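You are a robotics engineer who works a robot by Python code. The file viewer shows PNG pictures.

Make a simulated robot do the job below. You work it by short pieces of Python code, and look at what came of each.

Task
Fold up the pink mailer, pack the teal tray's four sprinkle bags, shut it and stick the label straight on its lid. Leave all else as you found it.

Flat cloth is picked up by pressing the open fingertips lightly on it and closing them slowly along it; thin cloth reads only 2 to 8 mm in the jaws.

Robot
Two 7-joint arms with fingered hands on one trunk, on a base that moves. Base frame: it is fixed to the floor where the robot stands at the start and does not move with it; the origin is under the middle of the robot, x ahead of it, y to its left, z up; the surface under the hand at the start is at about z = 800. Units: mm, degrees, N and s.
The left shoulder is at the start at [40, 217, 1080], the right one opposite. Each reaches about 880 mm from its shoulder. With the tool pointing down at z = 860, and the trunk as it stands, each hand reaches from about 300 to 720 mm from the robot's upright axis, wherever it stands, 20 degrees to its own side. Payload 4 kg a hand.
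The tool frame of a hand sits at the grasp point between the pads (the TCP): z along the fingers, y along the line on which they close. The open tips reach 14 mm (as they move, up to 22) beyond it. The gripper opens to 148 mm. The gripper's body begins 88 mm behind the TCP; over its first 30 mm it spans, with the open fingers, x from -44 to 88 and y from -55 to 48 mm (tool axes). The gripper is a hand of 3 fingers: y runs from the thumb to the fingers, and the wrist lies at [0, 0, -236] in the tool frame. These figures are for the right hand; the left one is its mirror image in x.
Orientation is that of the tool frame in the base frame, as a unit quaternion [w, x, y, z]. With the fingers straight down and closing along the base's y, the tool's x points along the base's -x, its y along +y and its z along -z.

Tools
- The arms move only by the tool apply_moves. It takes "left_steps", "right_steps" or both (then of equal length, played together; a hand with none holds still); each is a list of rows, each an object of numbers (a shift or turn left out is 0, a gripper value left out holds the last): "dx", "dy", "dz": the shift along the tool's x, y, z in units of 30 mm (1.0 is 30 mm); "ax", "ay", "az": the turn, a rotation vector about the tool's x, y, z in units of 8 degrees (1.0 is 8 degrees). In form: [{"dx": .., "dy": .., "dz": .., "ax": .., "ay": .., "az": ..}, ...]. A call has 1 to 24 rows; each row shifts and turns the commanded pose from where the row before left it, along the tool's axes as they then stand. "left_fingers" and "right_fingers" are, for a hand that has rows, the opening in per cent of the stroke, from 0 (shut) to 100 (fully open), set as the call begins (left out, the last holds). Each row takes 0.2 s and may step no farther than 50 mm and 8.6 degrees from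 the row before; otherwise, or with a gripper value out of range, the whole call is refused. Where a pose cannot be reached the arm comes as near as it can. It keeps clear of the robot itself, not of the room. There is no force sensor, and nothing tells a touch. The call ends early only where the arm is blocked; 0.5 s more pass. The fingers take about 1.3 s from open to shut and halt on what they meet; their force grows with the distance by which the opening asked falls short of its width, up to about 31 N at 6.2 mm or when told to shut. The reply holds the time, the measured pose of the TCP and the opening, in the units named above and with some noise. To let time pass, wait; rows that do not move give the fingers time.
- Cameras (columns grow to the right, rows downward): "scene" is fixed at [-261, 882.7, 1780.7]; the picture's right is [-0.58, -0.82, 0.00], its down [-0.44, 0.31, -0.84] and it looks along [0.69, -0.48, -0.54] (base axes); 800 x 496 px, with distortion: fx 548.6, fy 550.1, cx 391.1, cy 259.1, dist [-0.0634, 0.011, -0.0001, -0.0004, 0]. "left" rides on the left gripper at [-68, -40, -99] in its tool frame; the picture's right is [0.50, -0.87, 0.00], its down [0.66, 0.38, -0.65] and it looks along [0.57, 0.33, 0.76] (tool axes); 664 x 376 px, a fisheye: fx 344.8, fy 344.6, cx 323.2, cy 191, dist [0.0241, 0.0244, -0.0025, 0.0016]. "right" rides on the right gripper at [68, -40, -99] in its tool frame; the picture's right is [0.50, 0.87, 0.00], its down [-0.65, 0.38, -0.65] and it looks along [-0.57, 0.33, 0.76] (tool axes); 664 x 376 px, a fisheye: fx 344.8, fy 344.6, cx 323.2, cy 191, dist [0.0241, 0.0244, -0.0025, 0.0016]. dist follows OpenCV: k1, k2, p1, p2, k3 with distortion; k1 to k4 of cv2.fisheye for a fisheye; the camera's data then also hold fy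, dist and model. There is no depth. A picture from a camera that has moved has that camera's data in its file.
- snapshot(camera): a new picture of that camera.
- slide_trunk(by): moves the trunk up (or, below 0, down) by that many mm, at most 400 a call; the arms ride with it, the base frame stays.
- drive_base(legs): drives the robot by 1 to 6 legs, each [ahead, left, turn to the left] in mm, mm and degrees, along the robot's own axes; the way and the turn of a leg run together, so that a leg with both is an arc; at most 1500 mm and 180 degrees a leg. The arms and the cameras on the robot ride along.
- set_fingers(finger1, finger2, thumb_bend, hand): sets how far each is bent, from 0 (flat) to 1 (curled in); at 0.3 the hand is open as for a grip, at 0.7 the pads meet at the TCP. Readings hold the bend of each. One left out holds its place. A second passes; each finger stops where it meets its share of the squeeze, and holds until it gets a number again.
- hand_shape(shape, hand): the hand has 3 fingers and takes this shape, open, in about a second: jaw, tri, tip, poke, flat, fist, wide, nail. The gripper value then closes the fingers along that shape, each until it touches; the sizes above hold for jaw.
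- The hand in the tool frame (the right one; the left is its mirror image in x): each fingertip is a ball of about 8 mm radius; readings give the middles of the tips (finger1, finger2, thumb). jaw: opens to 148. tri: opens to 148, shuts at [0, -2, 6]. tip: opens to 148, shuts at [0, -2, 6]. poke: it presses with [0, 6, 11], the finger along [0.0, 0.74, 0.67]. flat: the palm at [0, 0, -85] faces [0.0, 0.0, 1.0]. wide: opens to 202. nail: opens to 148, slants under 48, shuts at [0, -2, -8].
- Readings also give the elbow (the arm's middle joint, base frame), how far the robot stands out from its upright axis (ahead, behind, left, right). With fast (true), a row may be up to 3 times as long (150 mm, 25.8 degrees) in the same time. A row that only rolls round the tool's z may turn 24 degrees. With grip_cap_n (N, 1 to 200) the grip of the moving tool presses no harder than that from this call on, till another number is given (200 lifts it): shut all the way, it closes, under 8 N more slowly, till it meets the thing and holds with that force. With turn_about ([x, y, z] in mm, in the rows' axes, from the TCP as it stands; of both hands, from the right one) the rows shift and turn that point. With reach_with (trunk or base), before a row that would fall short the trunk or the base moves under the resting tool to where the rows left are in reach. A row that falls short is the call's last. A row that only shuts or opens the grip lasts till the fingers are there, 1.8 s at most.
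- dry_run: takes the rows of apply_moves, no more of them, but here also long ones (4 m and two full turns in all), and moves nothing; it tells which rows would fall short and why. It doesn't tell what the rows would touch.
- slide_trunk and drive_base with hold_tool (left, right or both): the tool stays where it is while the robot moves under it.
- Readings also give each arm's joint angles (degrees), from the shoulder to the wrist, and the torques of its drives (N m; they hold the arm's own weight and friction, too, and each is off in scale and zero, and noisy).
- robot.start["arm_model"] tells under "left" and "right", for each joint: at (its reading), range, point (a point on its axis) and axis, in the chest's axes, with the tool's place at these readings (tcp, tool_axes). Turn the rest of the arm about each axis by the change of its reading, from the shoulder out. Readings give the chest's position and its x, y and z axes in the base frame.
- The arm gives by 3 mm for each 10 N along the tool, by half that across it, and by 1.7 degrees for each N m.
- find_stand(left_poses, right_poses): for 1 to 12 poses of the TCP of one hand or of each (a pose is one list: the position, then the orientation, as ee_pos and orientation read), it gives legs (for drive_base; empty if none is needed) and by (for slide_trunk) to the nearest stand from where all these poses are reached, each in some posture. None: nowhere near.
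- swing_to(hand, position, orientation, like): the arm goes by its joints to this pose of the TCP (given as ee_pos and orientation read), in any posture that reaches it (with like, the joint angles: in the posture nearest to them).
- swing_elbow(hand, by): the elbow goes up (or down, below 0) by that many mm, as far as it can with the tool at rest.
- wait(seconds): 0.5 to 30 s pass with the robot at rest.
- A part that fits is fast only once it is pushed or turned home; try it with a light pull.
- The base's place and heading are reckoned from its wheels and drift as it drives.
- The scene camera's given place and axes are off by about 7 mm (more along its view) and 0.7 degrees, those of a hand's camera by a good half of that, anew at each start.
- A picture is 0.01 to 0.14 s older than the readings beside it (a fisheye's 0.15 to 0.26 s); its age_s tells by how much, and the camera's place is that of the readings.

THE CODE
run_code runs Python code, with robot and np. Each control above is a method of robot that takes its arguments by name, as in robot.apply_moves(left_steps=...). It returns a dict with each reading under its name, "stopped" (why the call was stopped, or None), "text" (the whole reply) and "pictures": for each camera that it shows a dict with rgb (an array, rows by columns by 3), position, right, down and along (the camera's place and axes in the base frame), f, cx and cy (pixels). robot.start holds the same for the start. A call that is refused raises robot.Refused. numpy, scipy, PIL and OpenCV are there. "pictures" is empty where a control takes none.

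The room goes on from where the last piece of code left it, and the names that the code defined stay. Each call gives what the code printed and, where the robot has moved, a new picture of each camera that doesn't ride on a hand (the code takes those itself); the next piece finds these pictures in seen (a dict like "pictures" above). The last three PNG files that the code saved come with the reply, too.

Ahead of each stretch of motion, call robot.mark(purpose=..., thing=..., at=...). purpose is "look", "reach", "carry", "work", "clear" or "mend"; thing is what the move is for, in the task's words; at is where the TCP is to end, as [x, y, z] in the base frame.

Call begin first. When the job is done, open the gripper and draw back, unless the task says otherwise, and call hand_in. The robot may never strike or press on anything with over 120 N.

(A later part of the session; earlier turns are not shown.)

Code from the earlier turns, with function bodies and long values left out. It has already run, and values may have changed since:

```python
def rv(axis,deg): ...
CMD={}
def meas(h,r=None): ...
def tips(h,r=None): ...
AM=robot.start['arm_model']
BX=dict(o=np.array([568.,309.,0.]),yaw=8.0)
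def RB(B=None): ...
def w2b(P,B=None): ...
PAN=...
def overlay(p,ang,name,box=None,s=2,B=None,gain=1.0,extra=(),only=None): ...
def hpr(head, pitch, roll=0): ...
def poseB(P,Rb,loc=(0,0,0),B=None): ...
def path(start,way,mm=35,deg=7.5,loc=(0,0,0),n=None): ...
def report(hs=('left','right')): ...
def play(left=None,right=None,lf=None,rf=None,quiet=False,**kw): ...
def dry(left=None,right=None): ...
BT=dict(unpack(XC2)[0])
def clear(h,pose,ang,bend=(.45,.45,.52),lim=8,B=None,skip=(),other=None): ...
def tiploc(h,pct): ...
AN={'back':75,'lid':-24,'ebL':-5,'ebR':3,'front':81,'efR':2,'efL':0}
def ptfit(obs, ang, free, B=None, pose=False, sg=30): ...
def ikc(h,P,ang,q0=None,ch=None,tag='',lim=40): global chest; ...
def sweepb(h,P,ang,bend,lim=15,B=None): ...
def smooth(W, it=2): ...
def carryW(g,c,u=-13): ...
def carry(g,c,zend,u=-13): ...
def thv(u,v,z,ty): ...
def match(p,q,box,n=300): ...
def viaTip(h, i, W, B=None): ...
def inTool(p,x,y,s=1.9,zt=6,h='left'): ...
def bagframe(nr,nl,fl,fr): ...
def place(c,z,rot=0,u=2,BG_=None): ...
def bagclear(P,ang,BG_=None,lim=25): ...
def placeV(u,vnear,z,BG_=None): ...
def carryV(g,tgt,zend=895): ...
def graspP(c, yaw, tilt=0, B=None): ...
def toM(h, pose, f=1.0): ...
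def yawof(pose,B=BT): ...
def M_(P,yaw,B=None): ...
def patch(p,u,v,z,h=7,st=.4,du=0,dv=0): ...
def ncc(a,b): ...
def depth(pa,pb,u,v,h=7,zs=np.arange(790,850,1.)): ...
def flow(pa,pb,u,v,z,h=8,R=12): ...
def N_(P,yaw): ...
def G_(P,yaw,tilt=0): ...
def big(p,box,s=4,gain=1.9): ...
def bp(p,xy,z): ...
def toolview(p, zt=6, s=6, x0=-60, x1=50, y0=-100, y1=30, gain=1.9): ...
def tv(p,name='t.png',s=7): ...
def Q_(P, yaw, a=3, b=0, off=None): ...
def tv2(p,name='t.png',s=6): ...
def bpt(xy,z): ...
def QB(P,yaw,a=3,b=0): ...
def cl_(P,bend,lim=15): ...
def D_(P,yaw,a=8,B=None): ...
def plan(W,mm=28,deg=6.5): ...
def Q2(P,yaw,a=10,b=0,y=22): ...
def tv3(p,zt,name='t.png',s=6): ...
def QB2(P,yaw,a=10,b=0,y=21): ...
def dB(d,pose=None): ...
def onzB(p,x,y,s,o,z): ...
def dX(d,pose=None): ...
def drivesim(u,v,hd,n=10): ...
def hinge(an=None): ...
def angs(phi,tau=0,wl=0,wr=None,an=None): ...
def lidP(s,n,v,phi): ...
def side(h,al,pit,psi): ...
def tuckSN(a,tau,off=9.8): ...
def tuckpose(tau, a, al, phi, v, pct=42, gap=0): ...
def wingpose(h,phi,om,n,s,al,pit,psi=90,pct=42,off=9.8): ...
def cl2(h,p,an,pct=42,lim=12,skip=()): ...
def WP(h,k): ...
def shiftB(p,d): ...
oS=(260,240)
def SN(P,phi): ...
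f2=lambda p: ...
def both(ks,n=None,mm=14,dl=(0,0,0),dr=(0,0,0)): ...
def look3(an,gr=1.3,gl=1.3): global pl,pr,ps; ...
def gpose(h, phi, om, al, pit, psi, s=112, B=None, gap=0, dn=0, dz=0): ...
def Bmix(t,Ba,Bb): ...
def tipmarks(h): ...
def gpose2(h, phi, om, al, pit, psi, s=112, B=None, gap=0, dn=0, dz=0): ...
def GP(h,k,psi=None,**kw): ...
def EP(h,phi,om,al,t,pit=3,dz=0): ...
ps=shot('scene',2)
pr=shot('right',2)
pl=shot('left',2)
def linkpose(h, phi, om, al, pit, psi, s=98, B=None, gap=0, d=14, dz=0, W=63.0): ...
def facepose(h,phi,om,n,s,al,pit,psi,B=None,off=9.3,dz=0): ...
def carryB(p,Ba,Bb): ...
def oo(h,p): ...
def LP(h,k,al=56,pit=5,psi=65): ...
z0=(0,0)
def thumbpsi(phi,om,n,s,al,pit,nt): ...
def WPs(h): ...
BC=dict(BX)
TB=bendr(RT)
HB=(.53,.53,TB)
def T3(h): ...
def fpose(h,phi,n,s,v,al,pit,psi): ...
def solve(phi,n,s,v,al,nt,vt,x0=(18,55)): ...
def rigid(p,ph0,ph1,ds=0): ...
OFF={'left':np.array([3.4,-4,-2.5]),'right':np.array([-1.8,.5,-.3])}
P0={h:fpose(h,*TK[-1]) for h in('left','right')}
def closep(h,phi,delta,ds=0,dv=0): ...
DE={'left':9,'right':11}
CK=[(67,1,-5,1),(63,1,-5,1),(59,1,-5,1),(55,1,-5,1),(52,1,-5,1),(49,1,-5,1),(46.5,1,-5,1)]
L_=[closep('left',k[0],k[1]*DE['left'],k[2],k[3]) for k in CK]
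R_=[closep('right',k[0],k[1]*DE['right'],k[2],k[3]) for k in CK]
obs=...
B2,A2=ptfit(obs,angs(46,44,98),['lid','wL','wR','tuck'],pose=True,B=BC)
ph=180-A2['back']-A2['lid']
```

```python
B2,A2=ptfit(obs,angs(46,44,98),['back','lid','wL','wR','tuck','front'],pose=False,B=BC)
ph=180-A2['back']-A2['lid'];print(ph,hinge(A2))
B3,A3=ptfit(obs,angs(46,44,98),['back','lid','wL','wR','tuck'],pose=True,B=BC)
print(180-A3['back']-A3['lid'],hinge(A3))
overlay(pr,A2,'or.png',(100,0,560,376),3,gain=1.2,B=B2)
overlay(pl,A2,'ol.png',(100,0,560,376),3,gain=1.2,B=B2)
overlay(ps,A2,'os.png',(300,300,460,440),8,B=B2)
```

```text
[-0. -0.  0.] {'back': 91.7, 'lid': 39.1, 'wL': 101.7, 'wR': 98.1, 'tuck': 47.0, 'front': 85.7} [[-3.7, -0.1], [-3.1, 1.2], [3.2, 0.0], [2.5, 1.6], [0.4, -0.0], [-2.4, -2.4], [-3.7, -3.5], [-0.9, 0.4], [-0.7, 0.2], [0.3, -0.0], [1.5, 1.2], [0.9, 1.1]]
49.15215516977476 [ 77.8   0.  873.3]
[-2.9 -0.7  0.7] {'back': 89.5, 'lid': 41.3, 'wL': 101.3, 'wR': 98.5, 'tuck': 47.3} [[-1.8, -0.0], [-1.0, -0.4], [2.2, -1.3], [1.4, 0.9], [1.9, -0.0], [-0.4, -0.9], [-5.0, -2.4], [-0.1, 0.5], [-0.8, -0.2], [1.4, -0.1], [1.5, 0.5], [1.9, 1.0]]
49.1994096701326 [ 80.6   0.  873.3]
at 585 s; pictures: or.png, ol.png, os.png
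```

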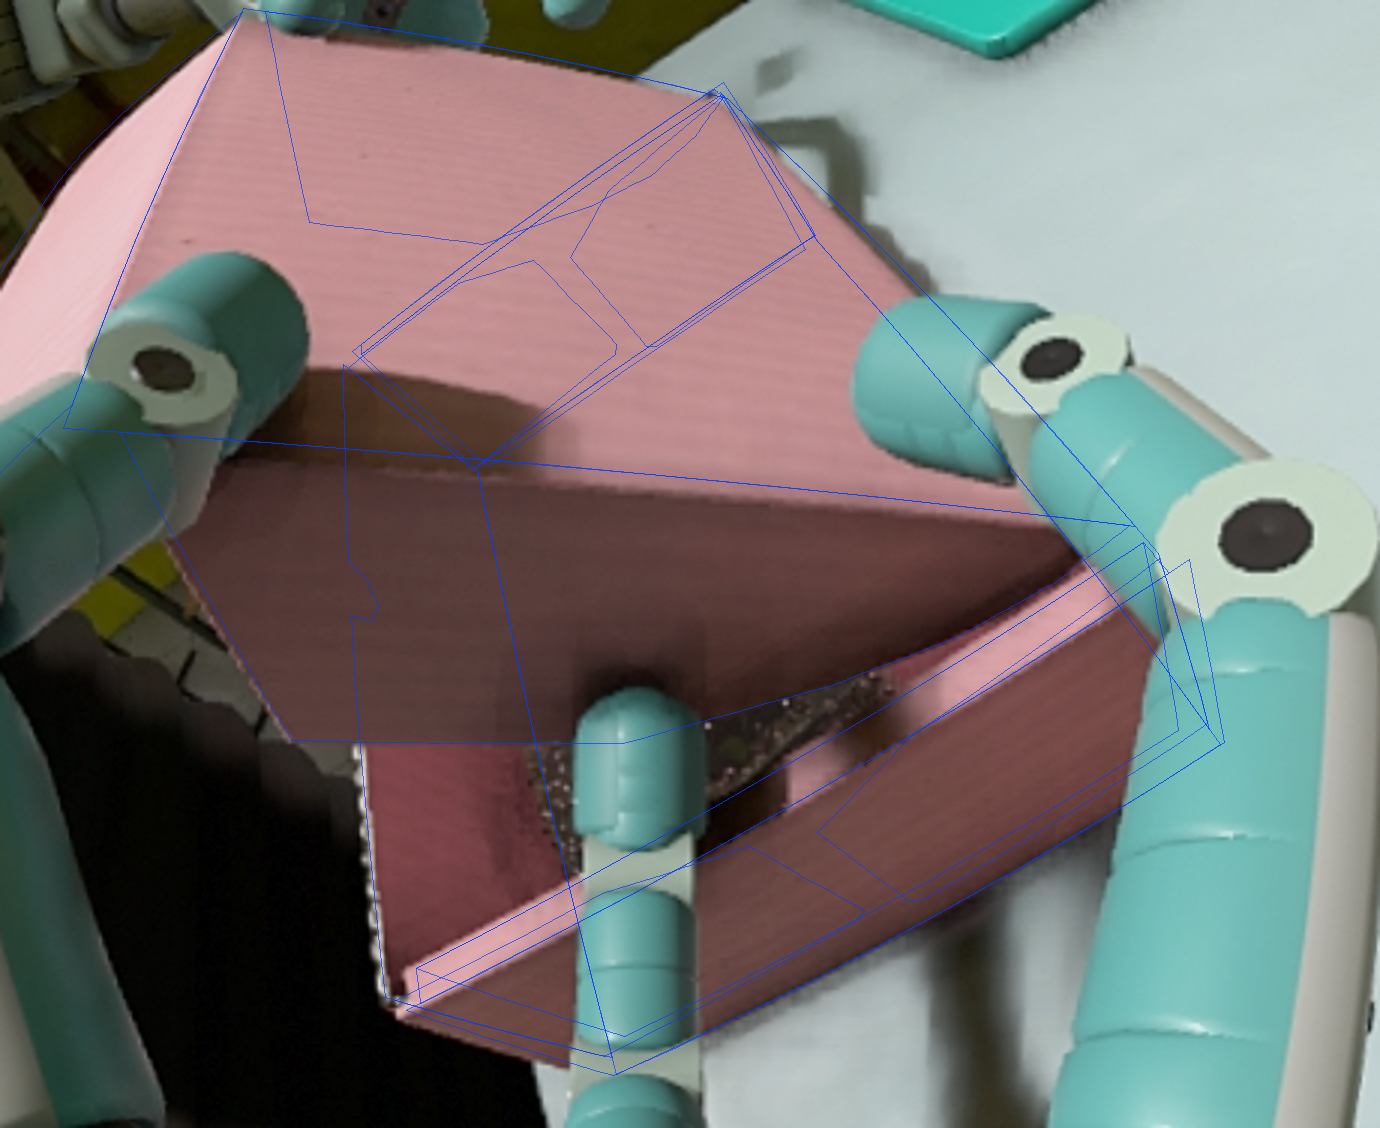

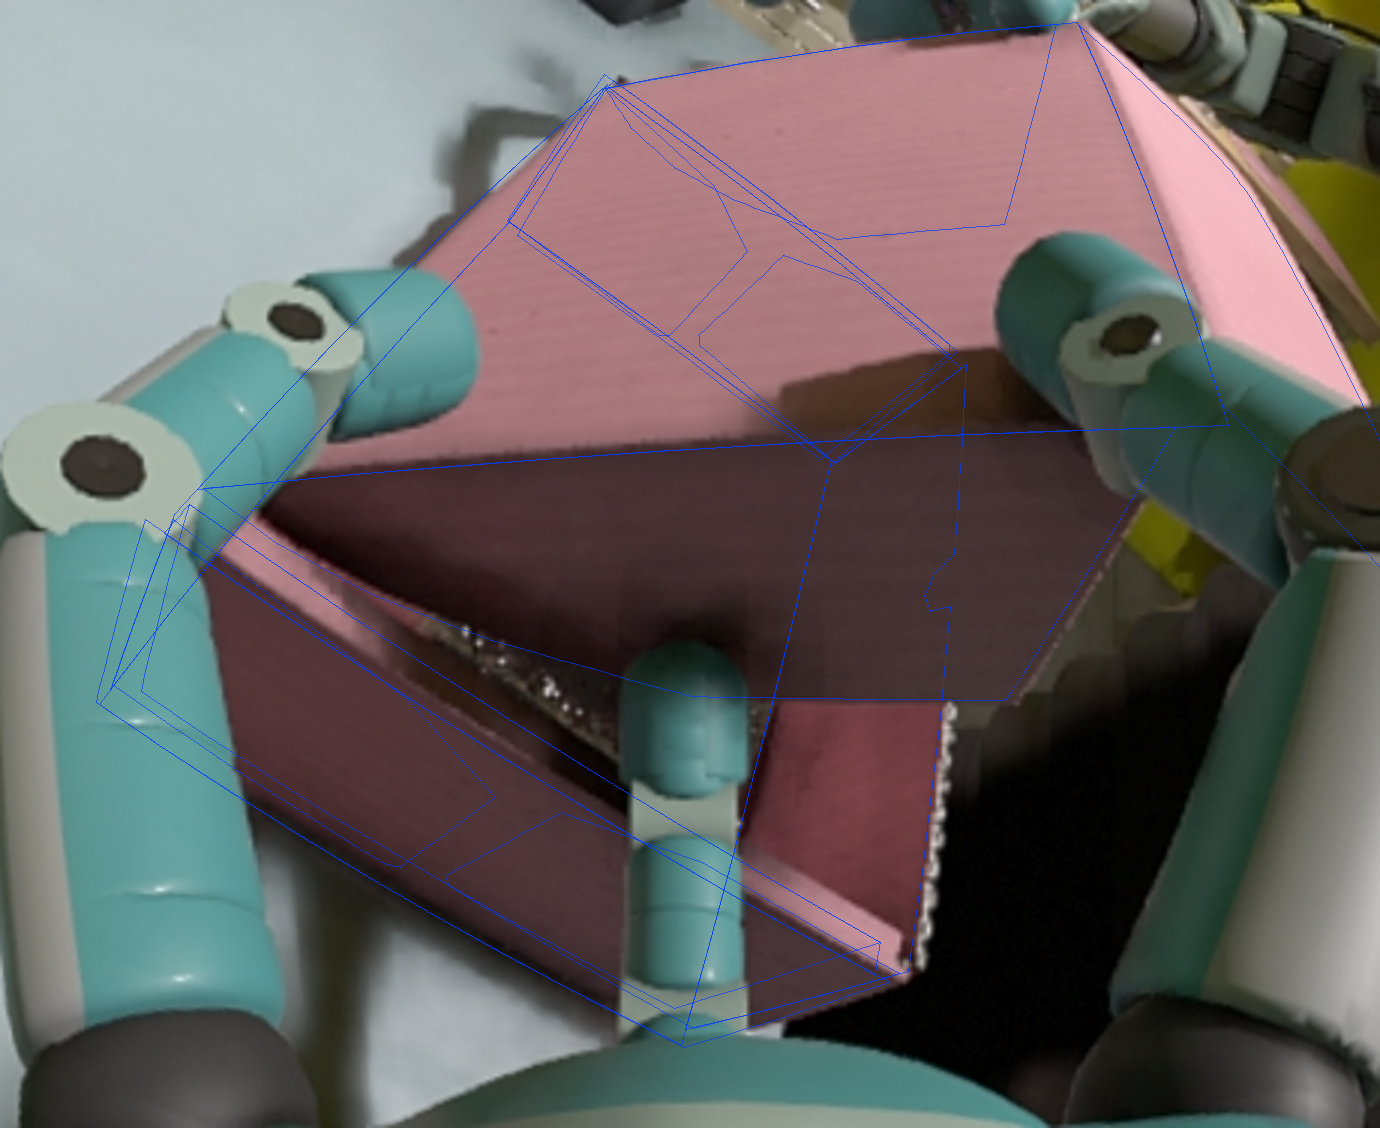

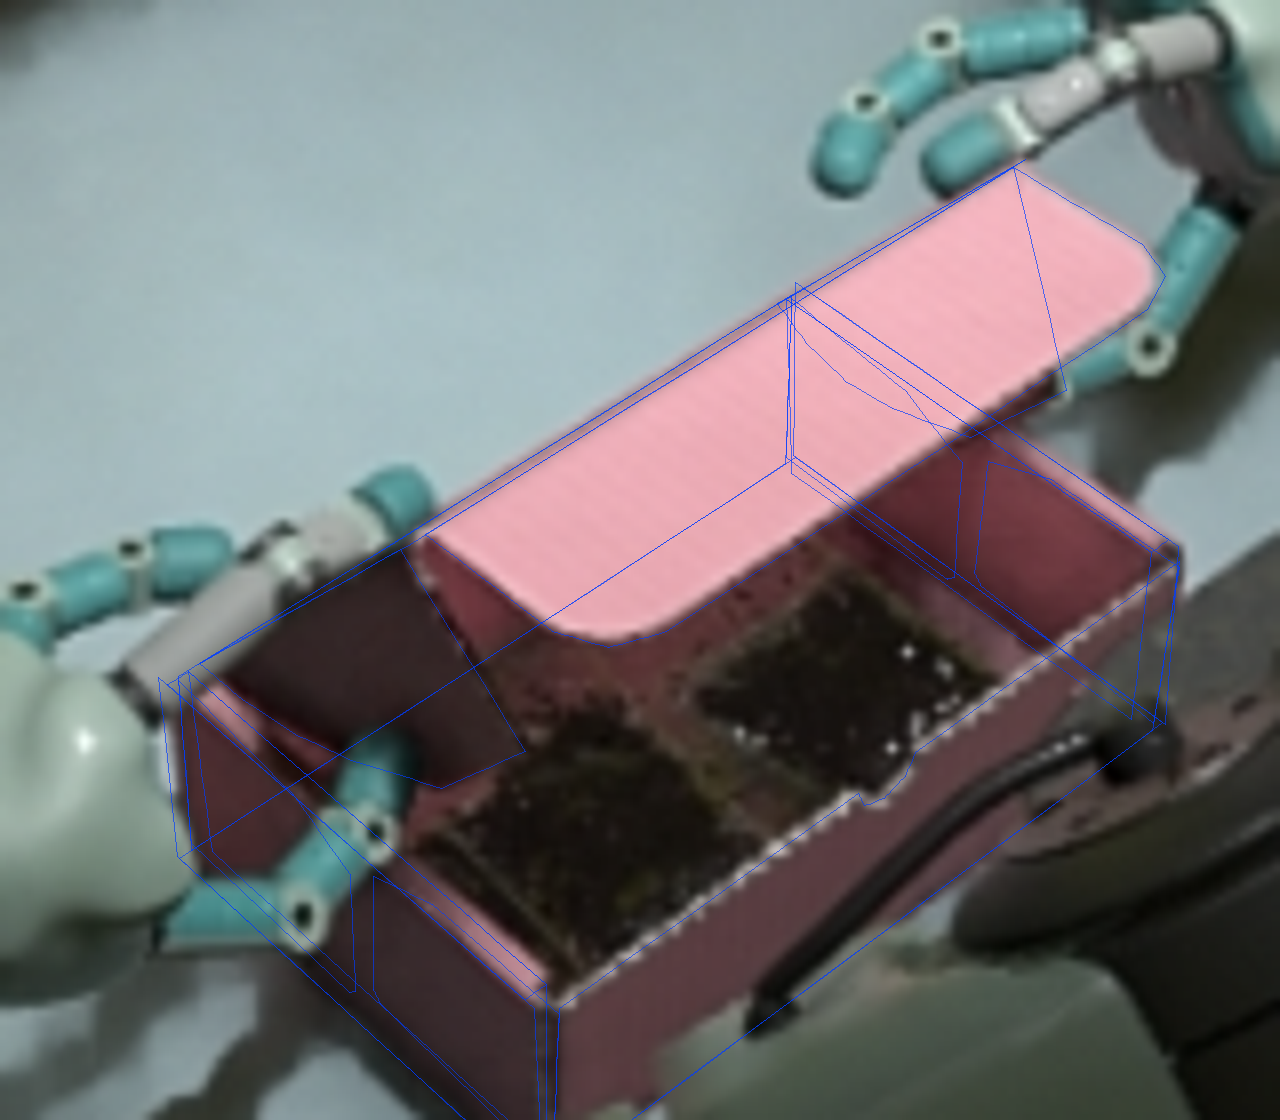

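```python
import inspect
BX.update(B3); AN['back']=A3['back']
print(BX, AN, A3)
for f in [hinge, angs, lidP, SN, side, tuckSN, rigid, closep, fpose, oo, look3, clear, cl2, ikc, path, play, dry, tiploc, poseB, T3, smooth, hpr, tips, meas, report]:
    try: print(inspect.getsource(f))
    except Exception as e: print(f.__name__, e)
```

```text
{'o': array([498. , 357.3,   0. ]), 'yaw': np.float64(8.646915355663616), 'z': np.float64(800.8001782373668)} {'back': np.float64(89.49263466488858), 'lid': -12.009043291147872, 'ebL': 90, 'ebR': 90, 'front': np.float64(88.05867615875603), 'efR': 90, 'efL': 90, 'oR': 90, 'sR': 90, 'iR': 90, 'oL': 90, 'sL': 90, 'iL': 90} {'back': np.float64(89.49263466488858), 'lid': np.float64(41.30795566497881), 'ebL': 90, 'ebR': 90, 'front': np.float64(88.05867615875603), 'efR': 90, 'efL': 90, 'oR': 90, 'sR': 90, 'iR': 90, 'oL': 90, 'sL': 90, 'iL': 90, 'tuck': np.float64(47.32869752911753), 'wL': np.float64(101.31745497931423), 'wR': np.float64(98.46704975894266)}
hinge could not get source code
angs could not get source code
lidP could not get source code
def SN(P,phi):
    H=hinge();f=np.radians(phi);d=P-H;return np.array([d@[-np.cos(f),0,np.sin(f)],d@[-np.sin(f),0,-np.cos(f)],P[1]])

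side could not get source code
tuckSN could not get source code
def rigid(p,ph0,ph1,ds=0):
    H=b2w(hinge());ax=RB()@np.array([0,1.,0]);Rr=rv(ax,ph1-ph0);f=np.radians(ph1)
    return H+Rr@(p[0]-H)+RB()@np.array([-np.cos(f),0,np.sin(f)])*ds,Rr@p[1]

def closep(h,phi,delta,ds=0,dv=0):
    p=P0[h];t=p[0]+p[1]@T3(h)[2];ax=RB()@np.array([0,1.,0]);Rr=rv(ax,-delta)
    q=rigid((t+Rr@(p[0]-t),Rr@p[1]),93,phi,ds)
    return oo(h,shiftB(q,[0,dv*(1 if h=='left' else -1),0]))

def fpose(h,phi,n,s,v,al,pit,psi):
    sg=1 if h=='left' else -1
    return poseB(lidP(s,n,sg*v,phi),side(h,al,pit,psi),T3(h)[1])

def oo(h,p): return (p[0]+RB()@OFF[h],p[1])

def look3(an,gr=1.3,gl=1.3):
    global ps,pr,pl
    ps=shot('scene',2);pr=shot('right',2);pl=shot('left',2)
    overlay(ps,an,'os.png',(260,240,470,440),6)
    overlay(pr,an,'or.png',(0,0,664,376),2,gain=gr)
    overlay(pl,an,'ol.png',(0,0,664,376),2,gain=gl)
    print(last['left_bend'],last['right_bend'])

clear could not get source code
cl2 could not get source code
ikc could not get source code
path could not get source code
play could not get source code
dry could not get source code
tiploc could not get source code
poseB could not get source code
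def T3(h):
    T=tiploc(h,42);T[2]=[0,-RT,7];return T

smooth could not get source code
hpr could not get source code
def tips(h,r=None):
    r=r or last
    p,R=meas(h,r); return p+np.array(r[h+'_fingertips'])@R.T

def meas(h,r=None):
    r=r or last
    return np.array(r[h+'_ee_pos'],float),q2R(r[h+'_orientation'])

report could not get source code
at 585 s; pictures: none, as the robot has not moved
```

```python
import glob,os
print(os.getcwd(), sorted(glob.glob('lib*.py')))
import re
names='hinge angs lidP side tuckSN clear cl2 ikc path play dry tiploc poseB smooth hpr report overlay crop shot ptfit lerp shiftB dn bd bendr upd resync panels model b2w w2b RB'.split()
src={}
for fn in sorted(glob.glob('lib*.py'),key=lambda s:int(re.sub(r'\D','',s) or 0)):
    t=open(fn).read()
    parts=re.split(r'(?m)^(?=\S)',t)
    for p in parts:
        m=re.match(r'def (\w+)',p)
        if m: src[m.group(1)]=(fn,p)
print(list(src))
for n in names:
    if n in src: print('#',src[n][0]); print(src[n][1])
```

```text
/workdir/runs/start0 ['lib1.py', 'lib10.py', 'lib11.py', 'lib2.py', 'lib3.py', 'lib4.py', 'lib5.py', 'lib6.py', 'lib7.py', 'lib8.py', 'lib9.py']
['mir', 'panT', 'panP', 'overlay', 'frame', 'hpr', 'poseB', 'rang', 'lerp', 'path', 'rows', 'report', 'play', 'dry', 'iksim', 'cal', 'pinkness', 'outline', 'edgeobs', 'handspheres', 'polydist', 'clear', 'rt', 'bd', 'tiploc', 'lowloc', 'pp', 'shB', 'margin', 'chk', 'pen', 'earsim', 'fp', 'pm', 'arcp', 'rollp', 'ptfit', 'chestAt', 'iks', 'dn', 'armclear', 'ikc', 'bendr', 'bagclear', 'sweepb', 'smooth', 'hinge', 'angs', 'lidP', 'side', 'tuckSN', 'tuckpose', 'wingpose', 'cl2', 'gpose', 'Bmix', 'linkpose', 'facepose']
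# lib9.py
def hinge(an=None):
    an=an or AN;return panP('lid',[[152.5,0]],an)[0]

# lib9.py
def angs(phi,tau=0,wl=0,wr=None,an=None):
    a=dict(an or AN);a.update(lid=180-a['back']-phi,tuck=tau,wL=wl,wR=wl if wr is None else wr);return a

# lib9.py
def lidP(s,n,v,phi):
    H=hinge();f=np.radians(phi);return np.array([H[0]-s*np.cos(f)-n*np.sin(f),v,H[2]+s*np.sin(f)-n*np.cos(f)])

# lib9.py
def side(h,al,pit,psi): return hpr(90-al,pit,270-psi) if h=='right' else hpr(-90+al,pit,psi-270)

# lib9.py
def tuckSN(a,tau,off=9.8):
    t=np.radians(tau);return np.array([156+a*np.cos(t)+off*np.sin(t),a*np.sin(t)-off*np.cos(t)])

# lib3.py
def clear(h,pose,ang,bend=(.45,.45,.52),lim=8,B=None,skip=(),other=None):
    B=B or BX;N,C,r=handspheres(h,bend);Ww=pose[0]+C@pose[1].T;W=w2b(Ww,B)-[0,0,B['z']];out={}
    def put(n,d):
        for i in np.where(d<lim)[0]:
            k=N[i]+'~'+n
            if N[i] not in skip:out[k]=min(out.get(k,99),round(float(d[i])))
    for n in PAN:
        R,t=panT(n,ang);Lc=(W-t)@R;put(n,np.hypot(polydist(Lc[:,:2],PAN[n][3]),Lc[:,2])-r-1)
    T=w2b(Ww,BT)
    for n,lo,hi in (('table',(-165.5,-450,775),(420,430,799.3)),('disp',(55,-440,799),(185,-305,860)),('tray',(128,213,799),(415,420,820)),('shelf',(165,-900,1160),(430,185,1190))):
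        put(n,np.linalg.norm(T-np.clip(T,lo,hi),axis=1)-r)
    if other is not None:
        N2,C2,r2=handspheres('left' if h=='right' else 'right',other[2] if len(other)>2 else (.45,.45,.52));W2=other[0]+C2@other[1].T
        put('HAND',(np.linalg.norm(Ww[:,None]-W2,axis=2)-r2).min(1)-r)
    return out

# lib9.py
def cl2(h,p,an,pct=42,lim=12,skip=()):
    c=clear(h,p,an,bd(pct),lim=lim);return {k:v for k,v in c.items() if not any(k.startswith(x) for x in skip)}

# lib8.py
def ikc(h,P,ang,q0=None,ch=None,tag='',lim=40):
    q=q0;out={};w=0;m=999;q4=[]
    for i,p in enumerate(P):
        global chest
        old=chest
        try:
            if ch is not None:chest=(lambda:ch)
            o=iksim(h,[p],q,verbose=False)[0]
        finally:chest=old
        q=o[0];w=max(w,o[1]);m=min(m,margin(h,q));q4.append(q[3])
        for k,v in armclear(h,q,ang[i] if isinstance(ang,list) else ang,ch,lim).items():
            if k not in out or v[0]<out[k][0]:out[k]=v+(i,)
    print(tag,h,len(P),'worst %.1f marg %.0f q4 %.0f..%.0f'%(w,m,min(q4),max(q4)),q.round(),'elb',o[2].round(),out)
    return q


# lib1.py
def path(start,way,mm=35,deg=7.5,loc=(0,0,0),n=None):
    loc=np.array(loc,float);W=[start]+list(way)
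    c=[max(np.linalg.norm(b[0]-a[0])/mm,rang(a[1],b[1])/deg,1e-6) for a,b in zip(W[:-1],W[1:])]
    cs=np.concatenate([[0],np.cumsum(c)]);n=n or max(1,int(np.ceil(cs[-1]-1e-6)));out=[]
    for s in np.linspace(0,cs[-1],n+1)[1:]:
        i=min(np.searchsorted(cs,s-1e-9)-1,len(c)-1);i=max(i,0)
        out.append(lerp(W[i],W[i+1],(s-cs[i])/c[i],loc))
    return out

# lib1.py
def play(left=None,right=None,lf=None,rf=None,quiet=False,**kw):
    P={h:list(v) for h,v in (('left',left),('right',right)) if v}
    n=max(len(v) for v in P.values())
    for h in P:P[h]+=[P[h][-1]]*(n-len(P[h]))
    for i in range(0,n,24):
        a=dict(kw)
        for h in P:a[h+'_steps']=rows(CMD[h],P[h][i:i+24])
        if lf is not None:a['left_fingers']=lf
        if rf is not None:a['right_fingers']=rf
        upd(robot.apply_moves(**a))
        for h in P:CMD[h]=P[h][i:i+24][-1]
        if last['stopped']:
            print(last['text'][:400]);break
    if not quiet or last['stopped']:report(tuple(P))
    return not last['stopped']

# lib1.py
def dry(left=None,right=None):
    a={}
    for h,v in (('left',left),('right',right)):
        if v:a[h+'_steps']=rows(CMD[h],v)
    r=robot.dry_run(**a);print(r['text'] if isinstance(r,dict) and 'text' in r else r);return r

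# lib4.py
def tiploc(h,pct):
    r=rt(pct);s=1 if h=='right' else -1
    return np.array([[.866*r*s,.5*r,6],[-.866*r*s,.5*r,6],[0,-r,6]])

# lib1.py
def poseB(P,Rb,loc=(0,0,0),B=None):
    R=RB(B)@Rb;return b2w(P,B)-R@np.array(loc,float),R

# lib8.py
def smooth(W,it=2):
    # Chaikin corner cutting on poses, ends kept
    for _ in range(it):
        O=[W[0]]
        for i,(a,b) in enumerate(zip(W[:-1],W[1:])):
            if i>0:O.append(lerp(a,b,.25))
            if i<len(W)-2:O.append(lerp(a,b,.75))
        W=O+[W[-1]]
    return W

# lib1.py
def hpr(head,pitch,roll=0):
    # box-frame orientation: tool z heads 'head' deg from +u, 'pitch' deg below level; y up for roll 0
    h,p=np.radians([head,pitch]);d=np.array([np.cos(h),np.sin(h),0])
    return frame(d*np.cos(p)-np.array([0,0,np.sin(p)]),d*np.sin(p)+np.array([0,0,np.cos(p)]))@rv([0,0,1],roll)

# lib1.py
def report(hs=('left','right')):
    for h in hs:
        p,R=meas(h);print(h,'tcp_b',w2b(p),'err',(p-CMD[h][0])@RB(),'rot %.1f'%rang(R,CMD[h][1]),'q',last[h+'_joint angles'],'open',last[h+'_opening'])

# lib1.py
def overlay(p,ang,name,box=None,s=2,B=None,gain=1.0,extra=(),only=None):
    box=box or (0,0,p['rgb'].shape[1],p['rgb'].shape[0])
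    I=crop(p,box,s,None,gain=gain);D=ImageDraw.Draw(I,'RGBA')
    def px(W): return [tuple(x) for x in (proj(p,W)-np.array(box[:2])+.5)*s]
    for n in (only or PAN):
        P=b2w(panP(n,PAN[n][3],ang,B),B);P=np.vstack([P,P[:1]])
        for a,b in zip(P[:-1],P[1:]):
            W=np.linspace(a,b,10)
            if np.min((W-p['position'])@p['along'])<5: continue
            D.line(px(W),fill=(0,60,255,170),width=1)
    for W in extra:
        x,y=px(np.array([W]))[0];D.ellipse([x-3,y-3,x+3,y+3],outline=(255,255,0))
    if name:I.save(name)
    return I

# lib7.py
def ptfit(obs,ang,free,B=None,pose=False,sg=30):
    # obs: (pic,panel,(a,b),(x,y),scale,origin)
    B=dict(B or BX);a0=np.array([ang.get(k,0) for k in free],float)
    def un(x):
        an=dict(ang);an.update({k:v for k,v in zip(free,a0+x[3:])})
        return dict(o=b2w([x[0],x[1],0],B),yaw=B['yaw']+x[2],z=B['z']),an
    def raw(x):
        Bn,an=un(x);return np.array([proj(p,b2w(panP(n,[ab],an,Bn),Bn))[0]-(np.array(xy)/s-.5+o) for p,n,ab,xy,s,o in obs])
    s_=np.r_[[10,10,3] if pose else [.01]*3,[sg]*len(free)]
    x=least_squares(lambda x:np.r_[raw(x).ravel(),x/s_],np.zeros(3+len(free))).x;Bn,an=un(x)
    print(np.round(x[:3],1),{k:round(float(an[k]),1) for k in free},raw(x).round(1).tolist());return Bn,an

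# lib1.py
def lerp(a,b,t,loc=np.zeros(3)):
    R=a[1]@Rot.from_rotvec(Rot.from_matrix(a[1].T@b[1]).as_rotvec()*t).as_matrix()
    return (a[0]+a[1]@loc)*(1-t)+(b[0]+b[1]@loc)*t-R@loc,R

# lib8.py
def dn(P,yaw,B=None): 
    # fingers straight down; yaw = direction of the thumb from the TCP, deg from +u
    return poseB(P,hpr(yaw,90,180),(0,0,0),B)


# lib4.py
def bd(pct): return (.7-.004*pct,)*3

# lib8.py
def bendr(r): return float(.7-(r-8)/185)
at 585 s; pictures: none, as the robot has not moved
```

```python
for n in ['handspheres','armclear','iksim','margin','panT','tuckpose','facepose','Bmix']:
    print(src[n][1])
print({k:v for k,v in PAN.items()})
look3(A3)
report()
for h in ('left','right'):
    print(h,[SN(w2b(t),49).round(1) for t in tips(h)], w2b(tips(h)).round(1))
```

```text
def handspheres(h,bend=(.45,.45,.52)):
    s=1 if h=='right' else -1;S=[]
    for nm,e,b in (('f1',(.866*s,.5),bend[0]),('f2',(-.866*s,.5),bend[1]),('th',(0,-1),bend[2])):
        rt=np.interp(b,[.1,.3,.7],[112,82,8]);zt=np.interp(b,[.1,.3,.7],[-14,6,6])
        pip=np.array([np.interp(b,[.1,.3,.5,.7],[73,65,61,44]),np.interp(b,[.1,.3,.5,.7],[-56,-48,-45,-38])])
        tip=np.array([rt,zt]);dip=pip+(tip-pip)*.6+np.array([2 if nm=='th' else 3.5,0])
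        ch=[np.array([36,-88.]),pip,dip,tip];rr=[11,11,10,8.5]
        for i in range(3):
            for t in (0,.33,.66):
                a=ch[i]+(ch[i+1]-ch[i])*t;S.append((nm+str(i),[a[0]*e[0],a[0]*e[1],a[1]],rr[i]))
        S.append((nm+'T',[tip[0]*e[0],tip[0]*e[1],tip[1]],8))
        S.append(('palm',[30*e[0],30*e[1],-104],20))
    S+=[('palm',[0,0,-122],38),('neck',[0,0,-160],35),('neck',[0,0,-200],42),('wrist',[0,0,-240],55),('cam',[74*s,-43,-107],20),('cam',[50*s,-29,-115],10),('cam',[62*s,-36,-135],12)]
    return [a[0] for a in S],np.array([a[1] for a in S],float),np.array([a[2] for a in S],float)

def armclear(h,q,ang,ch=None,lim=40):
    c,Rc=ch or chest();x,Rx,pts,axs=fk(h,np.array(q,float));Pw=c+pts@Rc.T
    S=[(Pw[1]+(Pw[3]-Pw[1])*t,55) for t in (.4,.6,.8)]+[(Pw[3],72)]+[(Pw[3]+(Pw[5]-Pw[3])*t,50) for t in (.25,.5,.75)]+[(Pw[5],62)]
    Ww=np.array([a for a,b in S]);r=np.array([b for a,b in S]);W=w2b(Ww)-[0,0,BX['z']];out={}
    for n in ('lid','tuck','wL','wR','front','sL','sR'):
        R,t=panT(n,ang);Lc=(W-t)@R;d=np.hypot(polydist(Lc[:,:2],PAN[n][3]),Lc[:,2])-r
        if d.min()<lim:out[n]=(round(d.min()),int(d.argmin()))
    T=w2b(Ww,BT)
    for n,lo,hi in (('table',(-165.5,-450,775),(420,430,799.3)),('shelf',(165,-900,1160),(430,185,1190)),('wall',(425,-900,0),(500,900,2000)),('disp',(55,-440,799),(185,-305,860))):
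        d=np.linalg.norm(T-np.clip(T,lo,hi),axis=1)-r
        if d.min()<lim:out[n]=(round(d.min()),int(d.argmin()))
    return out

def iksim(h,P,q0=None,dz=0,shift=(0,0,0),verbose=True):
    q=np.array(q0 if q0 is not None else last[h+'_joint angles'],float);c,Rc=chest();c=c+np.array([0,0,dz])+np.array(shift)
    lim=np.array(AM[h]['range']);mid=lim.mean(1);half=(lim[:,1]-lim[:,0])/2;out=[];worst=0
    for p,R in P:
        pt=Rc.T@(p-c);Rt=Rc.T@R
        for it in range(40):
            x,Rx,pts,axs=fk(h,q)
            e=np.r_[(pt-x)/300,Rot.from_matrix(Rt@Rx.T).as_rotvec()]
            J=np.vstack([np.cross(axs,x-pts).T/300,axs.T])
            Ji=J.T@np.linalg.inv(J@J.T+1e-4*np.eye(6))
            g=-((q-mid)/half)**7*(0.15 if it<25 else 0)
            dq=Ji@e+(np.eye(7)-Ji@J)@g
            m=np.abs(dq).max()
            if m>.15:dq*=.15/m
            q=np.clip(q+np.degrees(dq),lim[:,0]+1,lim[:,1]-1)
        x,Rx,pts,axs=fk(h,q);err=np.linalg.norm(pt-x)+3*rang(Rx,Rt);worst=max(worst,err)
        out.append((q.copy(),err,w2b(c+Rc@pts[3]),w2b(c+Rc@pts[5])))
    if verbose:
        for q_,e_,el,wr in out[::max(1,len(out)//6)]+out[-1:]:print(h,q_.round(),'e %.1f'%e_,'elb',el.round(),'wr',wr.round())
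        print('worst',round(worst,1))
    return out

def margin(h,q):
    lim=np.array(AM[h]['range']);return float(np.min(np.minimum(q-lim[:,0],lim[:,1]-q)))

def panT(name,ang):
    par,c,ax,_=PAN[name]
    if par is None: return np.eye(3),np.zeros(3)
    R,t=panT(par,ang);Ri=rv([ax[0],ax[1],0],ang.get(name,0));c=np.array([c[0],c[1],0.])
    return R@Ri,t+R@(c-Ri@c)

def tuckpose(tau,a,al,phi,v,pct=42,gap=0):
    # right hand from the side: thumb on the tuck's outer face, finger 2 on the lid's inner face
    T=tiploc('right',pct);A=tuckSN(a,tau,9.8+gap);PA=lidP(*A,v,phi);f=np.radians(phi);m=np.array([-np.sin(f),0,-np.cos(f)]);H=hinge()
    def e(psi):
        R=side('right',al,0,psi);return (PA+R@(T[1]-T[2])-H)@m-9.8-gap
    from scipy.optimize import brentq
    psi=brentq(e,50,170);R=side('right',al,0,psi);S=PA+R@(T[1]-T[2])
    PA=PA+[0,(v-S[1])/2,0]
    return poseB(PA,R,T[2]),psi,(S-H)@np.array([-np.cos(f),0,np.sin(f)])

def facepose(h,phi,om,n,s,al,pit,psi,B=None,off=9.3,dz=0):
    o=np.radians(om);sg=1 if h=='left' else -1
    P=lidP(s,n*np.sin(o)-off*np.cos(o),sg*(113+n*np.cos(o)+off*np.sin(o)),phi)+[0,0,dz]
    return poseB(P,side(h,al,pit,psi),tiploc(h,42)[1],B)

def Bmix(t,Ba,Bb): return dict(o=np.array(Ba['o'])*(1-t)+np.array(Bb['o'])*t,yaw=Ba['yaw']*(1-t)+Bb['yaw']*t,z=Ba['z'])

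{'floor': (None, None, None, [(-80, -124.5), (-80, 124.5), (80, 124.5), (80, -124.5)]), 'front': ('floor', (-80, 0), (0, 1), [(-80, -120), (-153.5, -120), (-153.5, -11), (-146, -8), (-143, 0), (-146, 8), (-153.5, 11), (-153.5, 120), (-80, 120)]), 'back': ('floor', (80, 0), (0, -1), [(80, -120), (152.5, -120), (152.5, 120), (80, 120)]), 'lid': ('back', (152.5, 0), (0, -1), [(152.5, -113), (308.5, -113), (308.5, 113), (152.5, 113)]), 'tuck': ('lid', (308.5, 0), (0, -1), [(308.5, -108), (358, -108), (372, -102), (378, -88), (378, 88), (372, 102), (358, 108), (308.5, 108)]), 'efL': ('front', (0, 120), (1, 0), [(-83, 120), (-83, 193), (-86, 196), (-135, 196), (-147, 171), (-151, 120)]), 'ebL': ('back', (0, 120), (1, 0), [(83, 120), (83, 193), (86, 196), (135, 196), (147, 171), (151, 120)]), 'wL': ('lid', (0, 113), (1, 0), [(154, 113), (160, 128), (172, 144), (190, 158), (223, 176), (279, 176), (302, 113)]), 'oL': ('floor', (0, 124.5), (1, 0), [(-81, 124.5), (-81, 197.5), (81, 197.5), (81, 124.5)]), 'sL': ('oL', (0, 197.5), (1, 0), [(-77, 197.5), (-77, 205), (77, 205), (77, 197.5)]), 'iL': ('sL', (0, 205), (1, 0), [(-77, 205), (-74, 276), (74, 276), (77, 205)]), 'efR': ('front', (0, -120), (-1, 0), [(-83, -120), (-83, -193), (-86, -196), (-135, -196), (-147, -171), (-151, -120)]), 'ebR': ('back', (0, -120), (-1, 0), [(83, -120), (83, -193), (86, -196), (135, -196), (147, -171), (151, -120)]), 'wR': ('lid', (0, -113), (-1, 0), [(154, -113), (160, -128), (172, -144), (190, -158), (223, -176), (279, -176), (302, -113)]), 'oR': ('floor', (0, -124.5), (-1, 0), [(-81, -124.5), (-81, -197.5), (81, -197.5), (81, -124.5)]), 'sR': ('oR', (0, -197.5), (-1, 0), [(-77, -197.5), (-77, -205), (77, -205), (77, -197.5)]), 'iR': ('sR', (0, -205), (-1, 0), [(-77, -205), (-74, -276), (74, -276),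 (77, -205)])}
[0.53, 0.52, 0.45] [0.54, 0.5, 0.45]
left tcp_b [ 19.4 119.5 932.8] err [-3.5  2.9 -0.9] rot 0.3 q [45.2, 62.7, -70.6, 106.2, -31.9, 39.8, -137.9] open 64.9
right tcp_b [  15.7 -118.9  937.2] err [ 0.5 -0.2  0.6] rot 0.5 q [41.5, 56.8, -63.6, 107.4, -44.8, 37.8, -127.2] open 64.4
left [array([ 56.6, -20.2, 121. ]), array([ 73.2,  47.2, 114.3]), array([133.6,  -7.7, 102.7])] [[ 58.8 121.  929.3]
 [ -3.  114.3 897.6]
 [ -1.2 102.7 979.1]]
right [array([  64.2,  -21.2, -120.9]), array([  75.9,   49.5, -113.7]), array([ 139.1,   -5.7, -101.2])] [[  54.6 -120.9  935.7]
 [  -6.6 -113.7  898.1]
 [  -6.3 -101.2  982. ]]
at 585 s; pictures: os.png, or.png, ol.png
```

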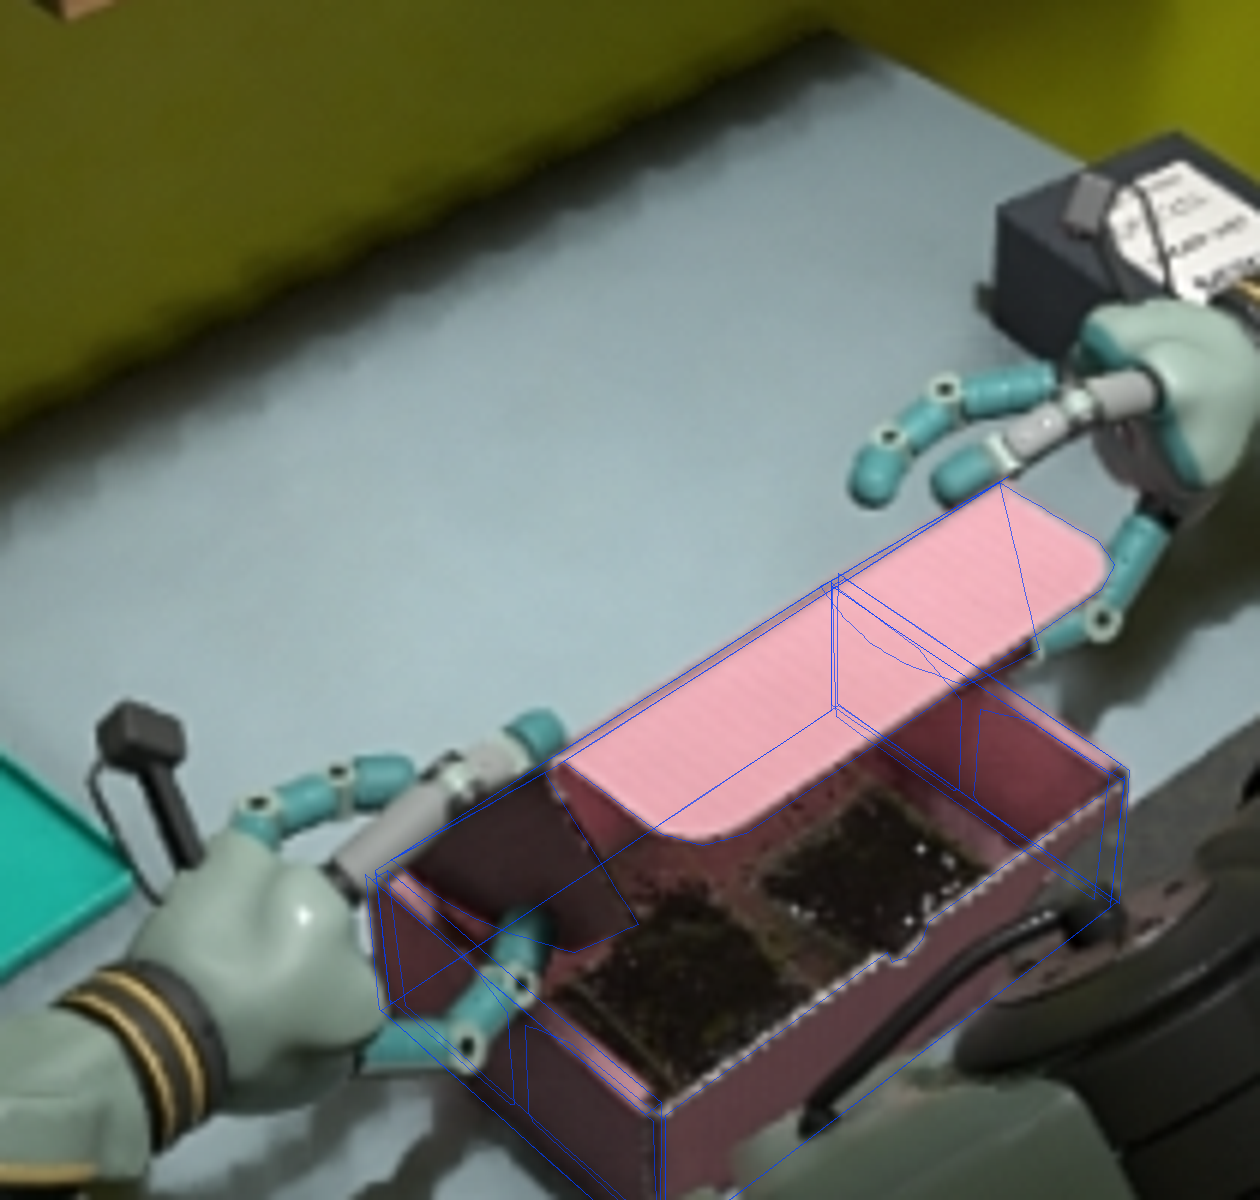

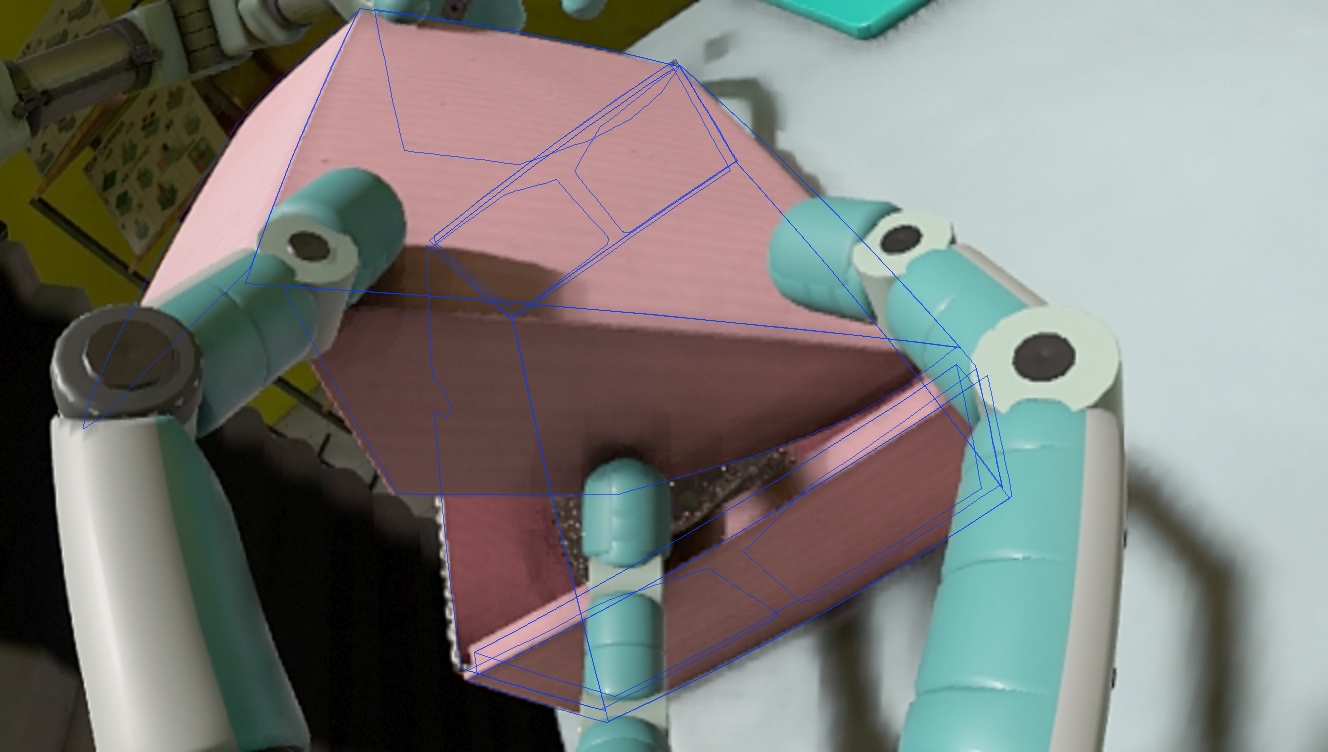

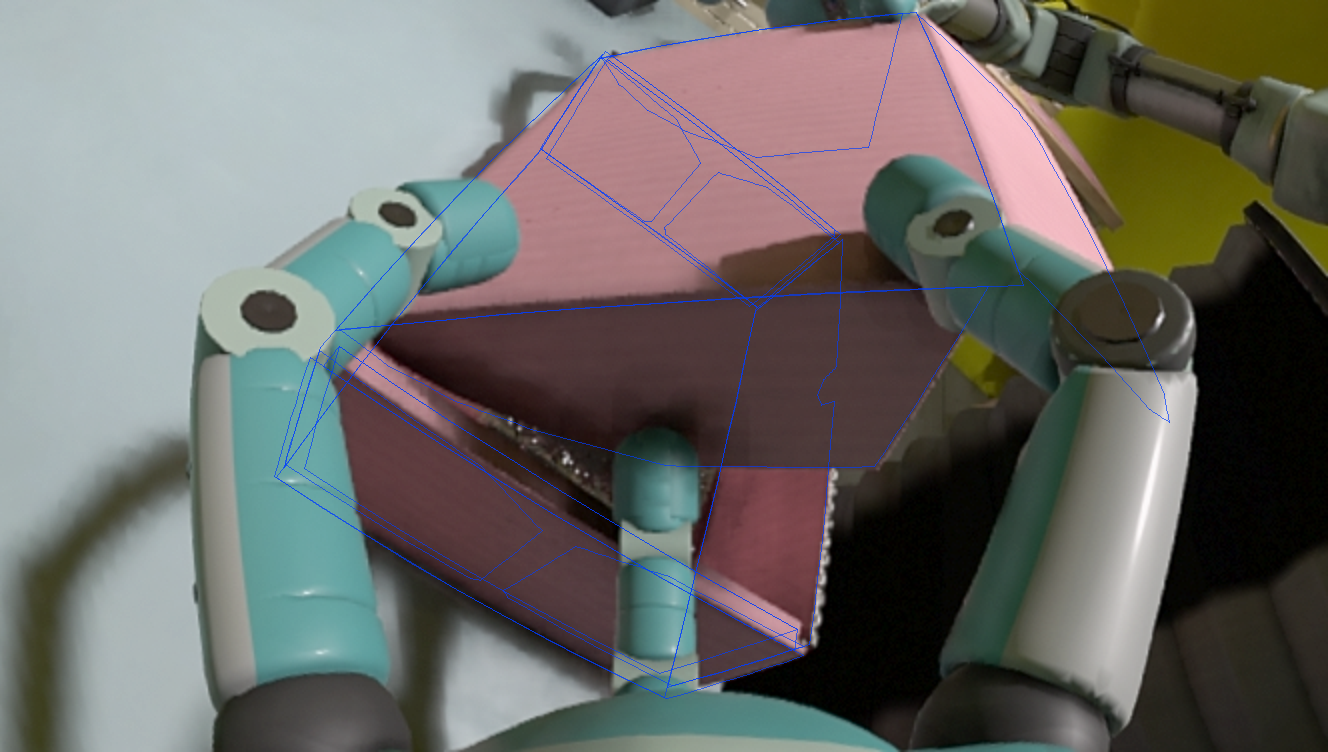

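```python
C0={h:(CMD[h][0].copy(),CMD[h][1].copy()) for h in CMD}
def deo(h,p): return (p[0]-RB()@OFF[h],p[1])
def step1(h,phi,dpit,dpsi=0,dv=0,ds=0):
    sg=1 if h=='left' else -1
    p=deo(h,C0[h]);t=p[0]+p[1]@T3(h)[2]
    Rr=rv(RB()@np.array([1.,0,0]),sg*dpit)@rv(RB()@np.array([0,1.,0]),dpsi)
    q=(t+Rr@(p[0]-t),Rr@p[1])
    # translate thumb on arc, rotate with the lid about v
    t1=rigid((t,np.eye(3)),49,phi,ds)[0]
    R=rv(RB()@np.array([1.,0,0]),sg*dpit)@rv(RB()@np.array([0,1.,0]),phi-49+dpsi)@p[1]
    return shiftB((t1-R@T3(h)[2],R),[0,-sg*dv,0])
print(HB)
for h in ('left','right'):
    for a in [(49,0,0,0),(46,0,0,0),(43,3,0,0),(41,7,0,0),(38,14,0,1),(35,20,0,2),(32,25,0,3),(32,25,6,3)]:
        p=step1(h,*a);T=w2b(p[0]+T3(h)@p[1].T)
        print(h,a,T.round().tolist(),(RB().T@p[1][:,2]).round(2),clear(h,p,angs(a[0],47,90),HB,lim=8))
```

```text
(0.53, 0.53, 0.4621621621621621)
left (49, 0, 0, 0) [[59.0, 122.0, 933.0], [-2.0, 116.0, 903.0], [-1.0, 102.0, 981.0]] [ 0.2 -1.  -0.2] {'th2~lid': -2, 'thT~lid': 0, 'th2~tuck': 8, 'f22~wL': -1, 'f2T~wL': -6, 'th2~wL': -1, 'thT~wL': 5}
left (46, 0, 0, 0) [[56.0, 122.0, 932.0], [-3.0, 116.0, 899.0], [-6.0, 102.0, 976.0]] [ 0.2 -1.  -0.2] {'th2~lid': -2, 'thT~lid': 0, 'th2~tuck': 8, 'f22~wL': -1, 'f2T~wL': -6, 'th2~wL': -1, 'thT~wL': 5}
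left (43, 3, 0, 0) [[53.0, 124.0, 931.0], [-4.0, 120.0, 895.0], [-12.0, 102.0, 972.0]] [ 0.2 -1.  -0.2] {'th2~lid': -1, 'thT~lid': 0, 'th2~tuck': 7, 'f22~wL': 3, 'f2T~wL': -2, 'th2~wL': -1, 'thT~wL': 5}
left (41, 7, 0, 0) [[51.0, 127.0, 932.0], [-5.0, 126.0, 894.0], [-15.0, 102.0, 968.0]] [ 0.2 -0.9 -0.3] {'th2~lid': -1, 'thT~lid': 0, 'th2~tuck': 7, 'f2T~wL': 4, 'th2~wL': 0, 'thT~wL': 5}
left (38, 14, 0, 1) [[48.0, 129.0, 934.0], [-6.0, 133.0, 893.0], [-20.0, 101.0, 963.0]] [ 0.2 -0.9 -0.4] {'th2~lid': 0, 'thT~lid': 0, 'th2~tuck': 7, 'th2~wL': 1, 'thT~wL': 6}
left (35, 20, 0, 2) [[45.0, 130.0, 935.0], [-6.0, 139.0, 892.0], [-24.0, 100.0, 958.0]] [ 0.2 -0.9 -0.5] {'th2~lid': 0, 'thT~lid': 0, 'th2~tuck': 7, 'th2~wL': 3, 'thT~wL': 7}
left (32, 25, 0, 3) [[42.0, 129.0, 935.0], [-7.0, 143.0, 891.0], [-29.0, 99.0, 952.0]] [ 0.2 -0.8 -0.5] {'th2~lid': 1, 'thT~lid': 0, 'th2~tuck': 7, 'th2~wL': 4, 'thT~wL': 8}
left (32, 25, 6, 3) [[39.0, 132.0, 929.0], [-15.0, 144.0, 889.0], [-29.0, 99.0, 952.0]] [ 0.2 -0.8 -0.5] {'th2~lid': 1, 'thT~lid': 0, 'th2~tuck': 8, 'th2~wL': 4, 'thT~wL': 8}
right (49, 0, 0, 0) [[58.0, -122.0, 935.0], [-2.0, -115.0, 903.0], [-3.0, -100.0, 981.0]] [ 0.2  1.  -0.2] {'th1~lid': 6, 'th2~lid': -4, 'thT~lid': -2, 'th2~tuck': 5, 'f22~wR': -2, 'f2T~wR': -7, 'th1~wR': 6, 'th2~wR': -3, 'thT~wR': 5}
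right (46, 0, 0, 0) [[54.0, -122.0, 934.0], [-3.0, -115.0, 899.0], [-9.0, -100.0, 976.0]] [ 0.2  1.  -0.1] {'th1~lid': 6, 'th2~lid': -4, 'thT~lid': -2, 'th2~tuck': 5, 'f22~wR': -2, 'f2T~wR': -7, 'th1~wR': 6, 'th2~wR': -3, 'thT~wR': 5}
right (43, 3, 0, 0) [[51.0, -124.0, 934.0], [-4.0, -119.0, 895.0], [-14.0, -100.0, 971.0]] [ 0.2  1.  -0.2] {'th1~lid': 6, 'th2~lid': -3, 'thT~lid': -2, 'th2~tuck': 4, 'f22~wR': 2, 'f2T~wR': -3, 'th1~wR': 6, 'th2~wR': -3, 'thT~wR': 5, 'f22~oR': 8, 'f22~sR': 8}
right (41, 7, 0, 0) [[49.0, -127.0, 934.0], [-5.0, -124.0, 894.0], [-17.0, -100.0, 968.0]] [ 0.2  0.9 -0.2] {'th1~lid': 6, 'th2~lid': -3, 'thT~lid': -2, 'th2~tuck': 4, 'f22~wR': 7, 'f2T~wR': 2, 'th1~wR': 7, 'th2~wR': -2, 'thT~wR': 5}
right (38, 14, 0, 1) [[46.0, -129.0, 936.0], [-6.0, -132.0, 893.0], [-22.0, -99.0, 963.0]] [ 0.2  0.9 -0.3] {'th1~lid': 6, 'th2~lid': -2, 'thT~lid': -2, 'th2~tuck': 4, 'th1~wR': 7, 'th2~wR': -1, 'thT~wR': 6}
right (35, 20, 0, 2) [[43.0, -129.0, 937.0], [-6.0, -138.0, 892.0], [-27.0, -98.0, 957.0]] [ 0.2  0.9 -0.4] {'th1~lid': 6, 'th2~lid': -2, 'thT~lid': -1, 'th2~tuck': 4, 'th1~wR': 7, 'th2~wR': 1, 'thT~wR': 7}
right (32, 25, 0, 3) [[41.0, -128.0, 937.0], [-7.0, -142.0, 891.0], [-31.0, -97.0, 952.0]] [ 0.2  0.8 -0.5] {'th1~lid': 7, 'th2~lid': -1, 'thT~lid': -1, 'th2~tuck': 4, 'th2~wR': 2, 'thT~wR': 8}
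right (32, 25, 6, 3) [[37.0, -131.0, 931.0], [-14.0, -143.0, 889.0], [-31.0, -97.0, 952.0]] [ 0.2  0.8 -0.5] {'th2~lid': -1, 'thT~lid': -1, 'th2~tuck': 5, 'th2~wR': 3, 'thT~wR': 8}
at 585 s; pictures: none, as the robot has not moved
```

```python
A=[(47,0,0,0),(45,0,0,0),(43,2,0,0),(41.5,6,0,0),(40,10,0,.5),(38,14,0,1)]
PL={h:[oo(h,step1(h,*a)) for a in A] for h in ('left','right')}
for h in PL: ikc(h,PL[h],angs(43,47,90))
robot.mark(purpose='work',thing="pink mailer's lid",at=PL['right'][-1][0].round().tolist())
play(PL['left'],PL['right'])
look3(angs(39,47,92))
```

```text
left 6 worst 0.0 marg 31 q4 105..113 [  30.   60.  -46.  113.  -75.   45. -114.] elb [-257.  510. 1028.] {}
 right 6 worst 0.0 marg 29 q4 107..115 [  36.   57.  -52.  115.  -79.   42. -110.] elb [-263. -522. 1019.] {}
left tcp_b [  9.4 125.1 929.7] err [-2.6  0.5  3. ] rot 0.2 q [56.4, 67.0, -81.6, 114.5, -47.4, 29.4, -128.4] open 64.2
right tcp_b [   6.5 -126.   928.8] err [ 2.2  0.6 -0.6] rot 0.7 q [51.8, 61.2, -75.0, 114.7, -60.3, 29.1, -117.8] open 65.0
[0.53, 0.52, 0.46] [0.54, 0.5, 0.45]
at 586 s; pictures: scene, os.png, or.png, ol.png
```

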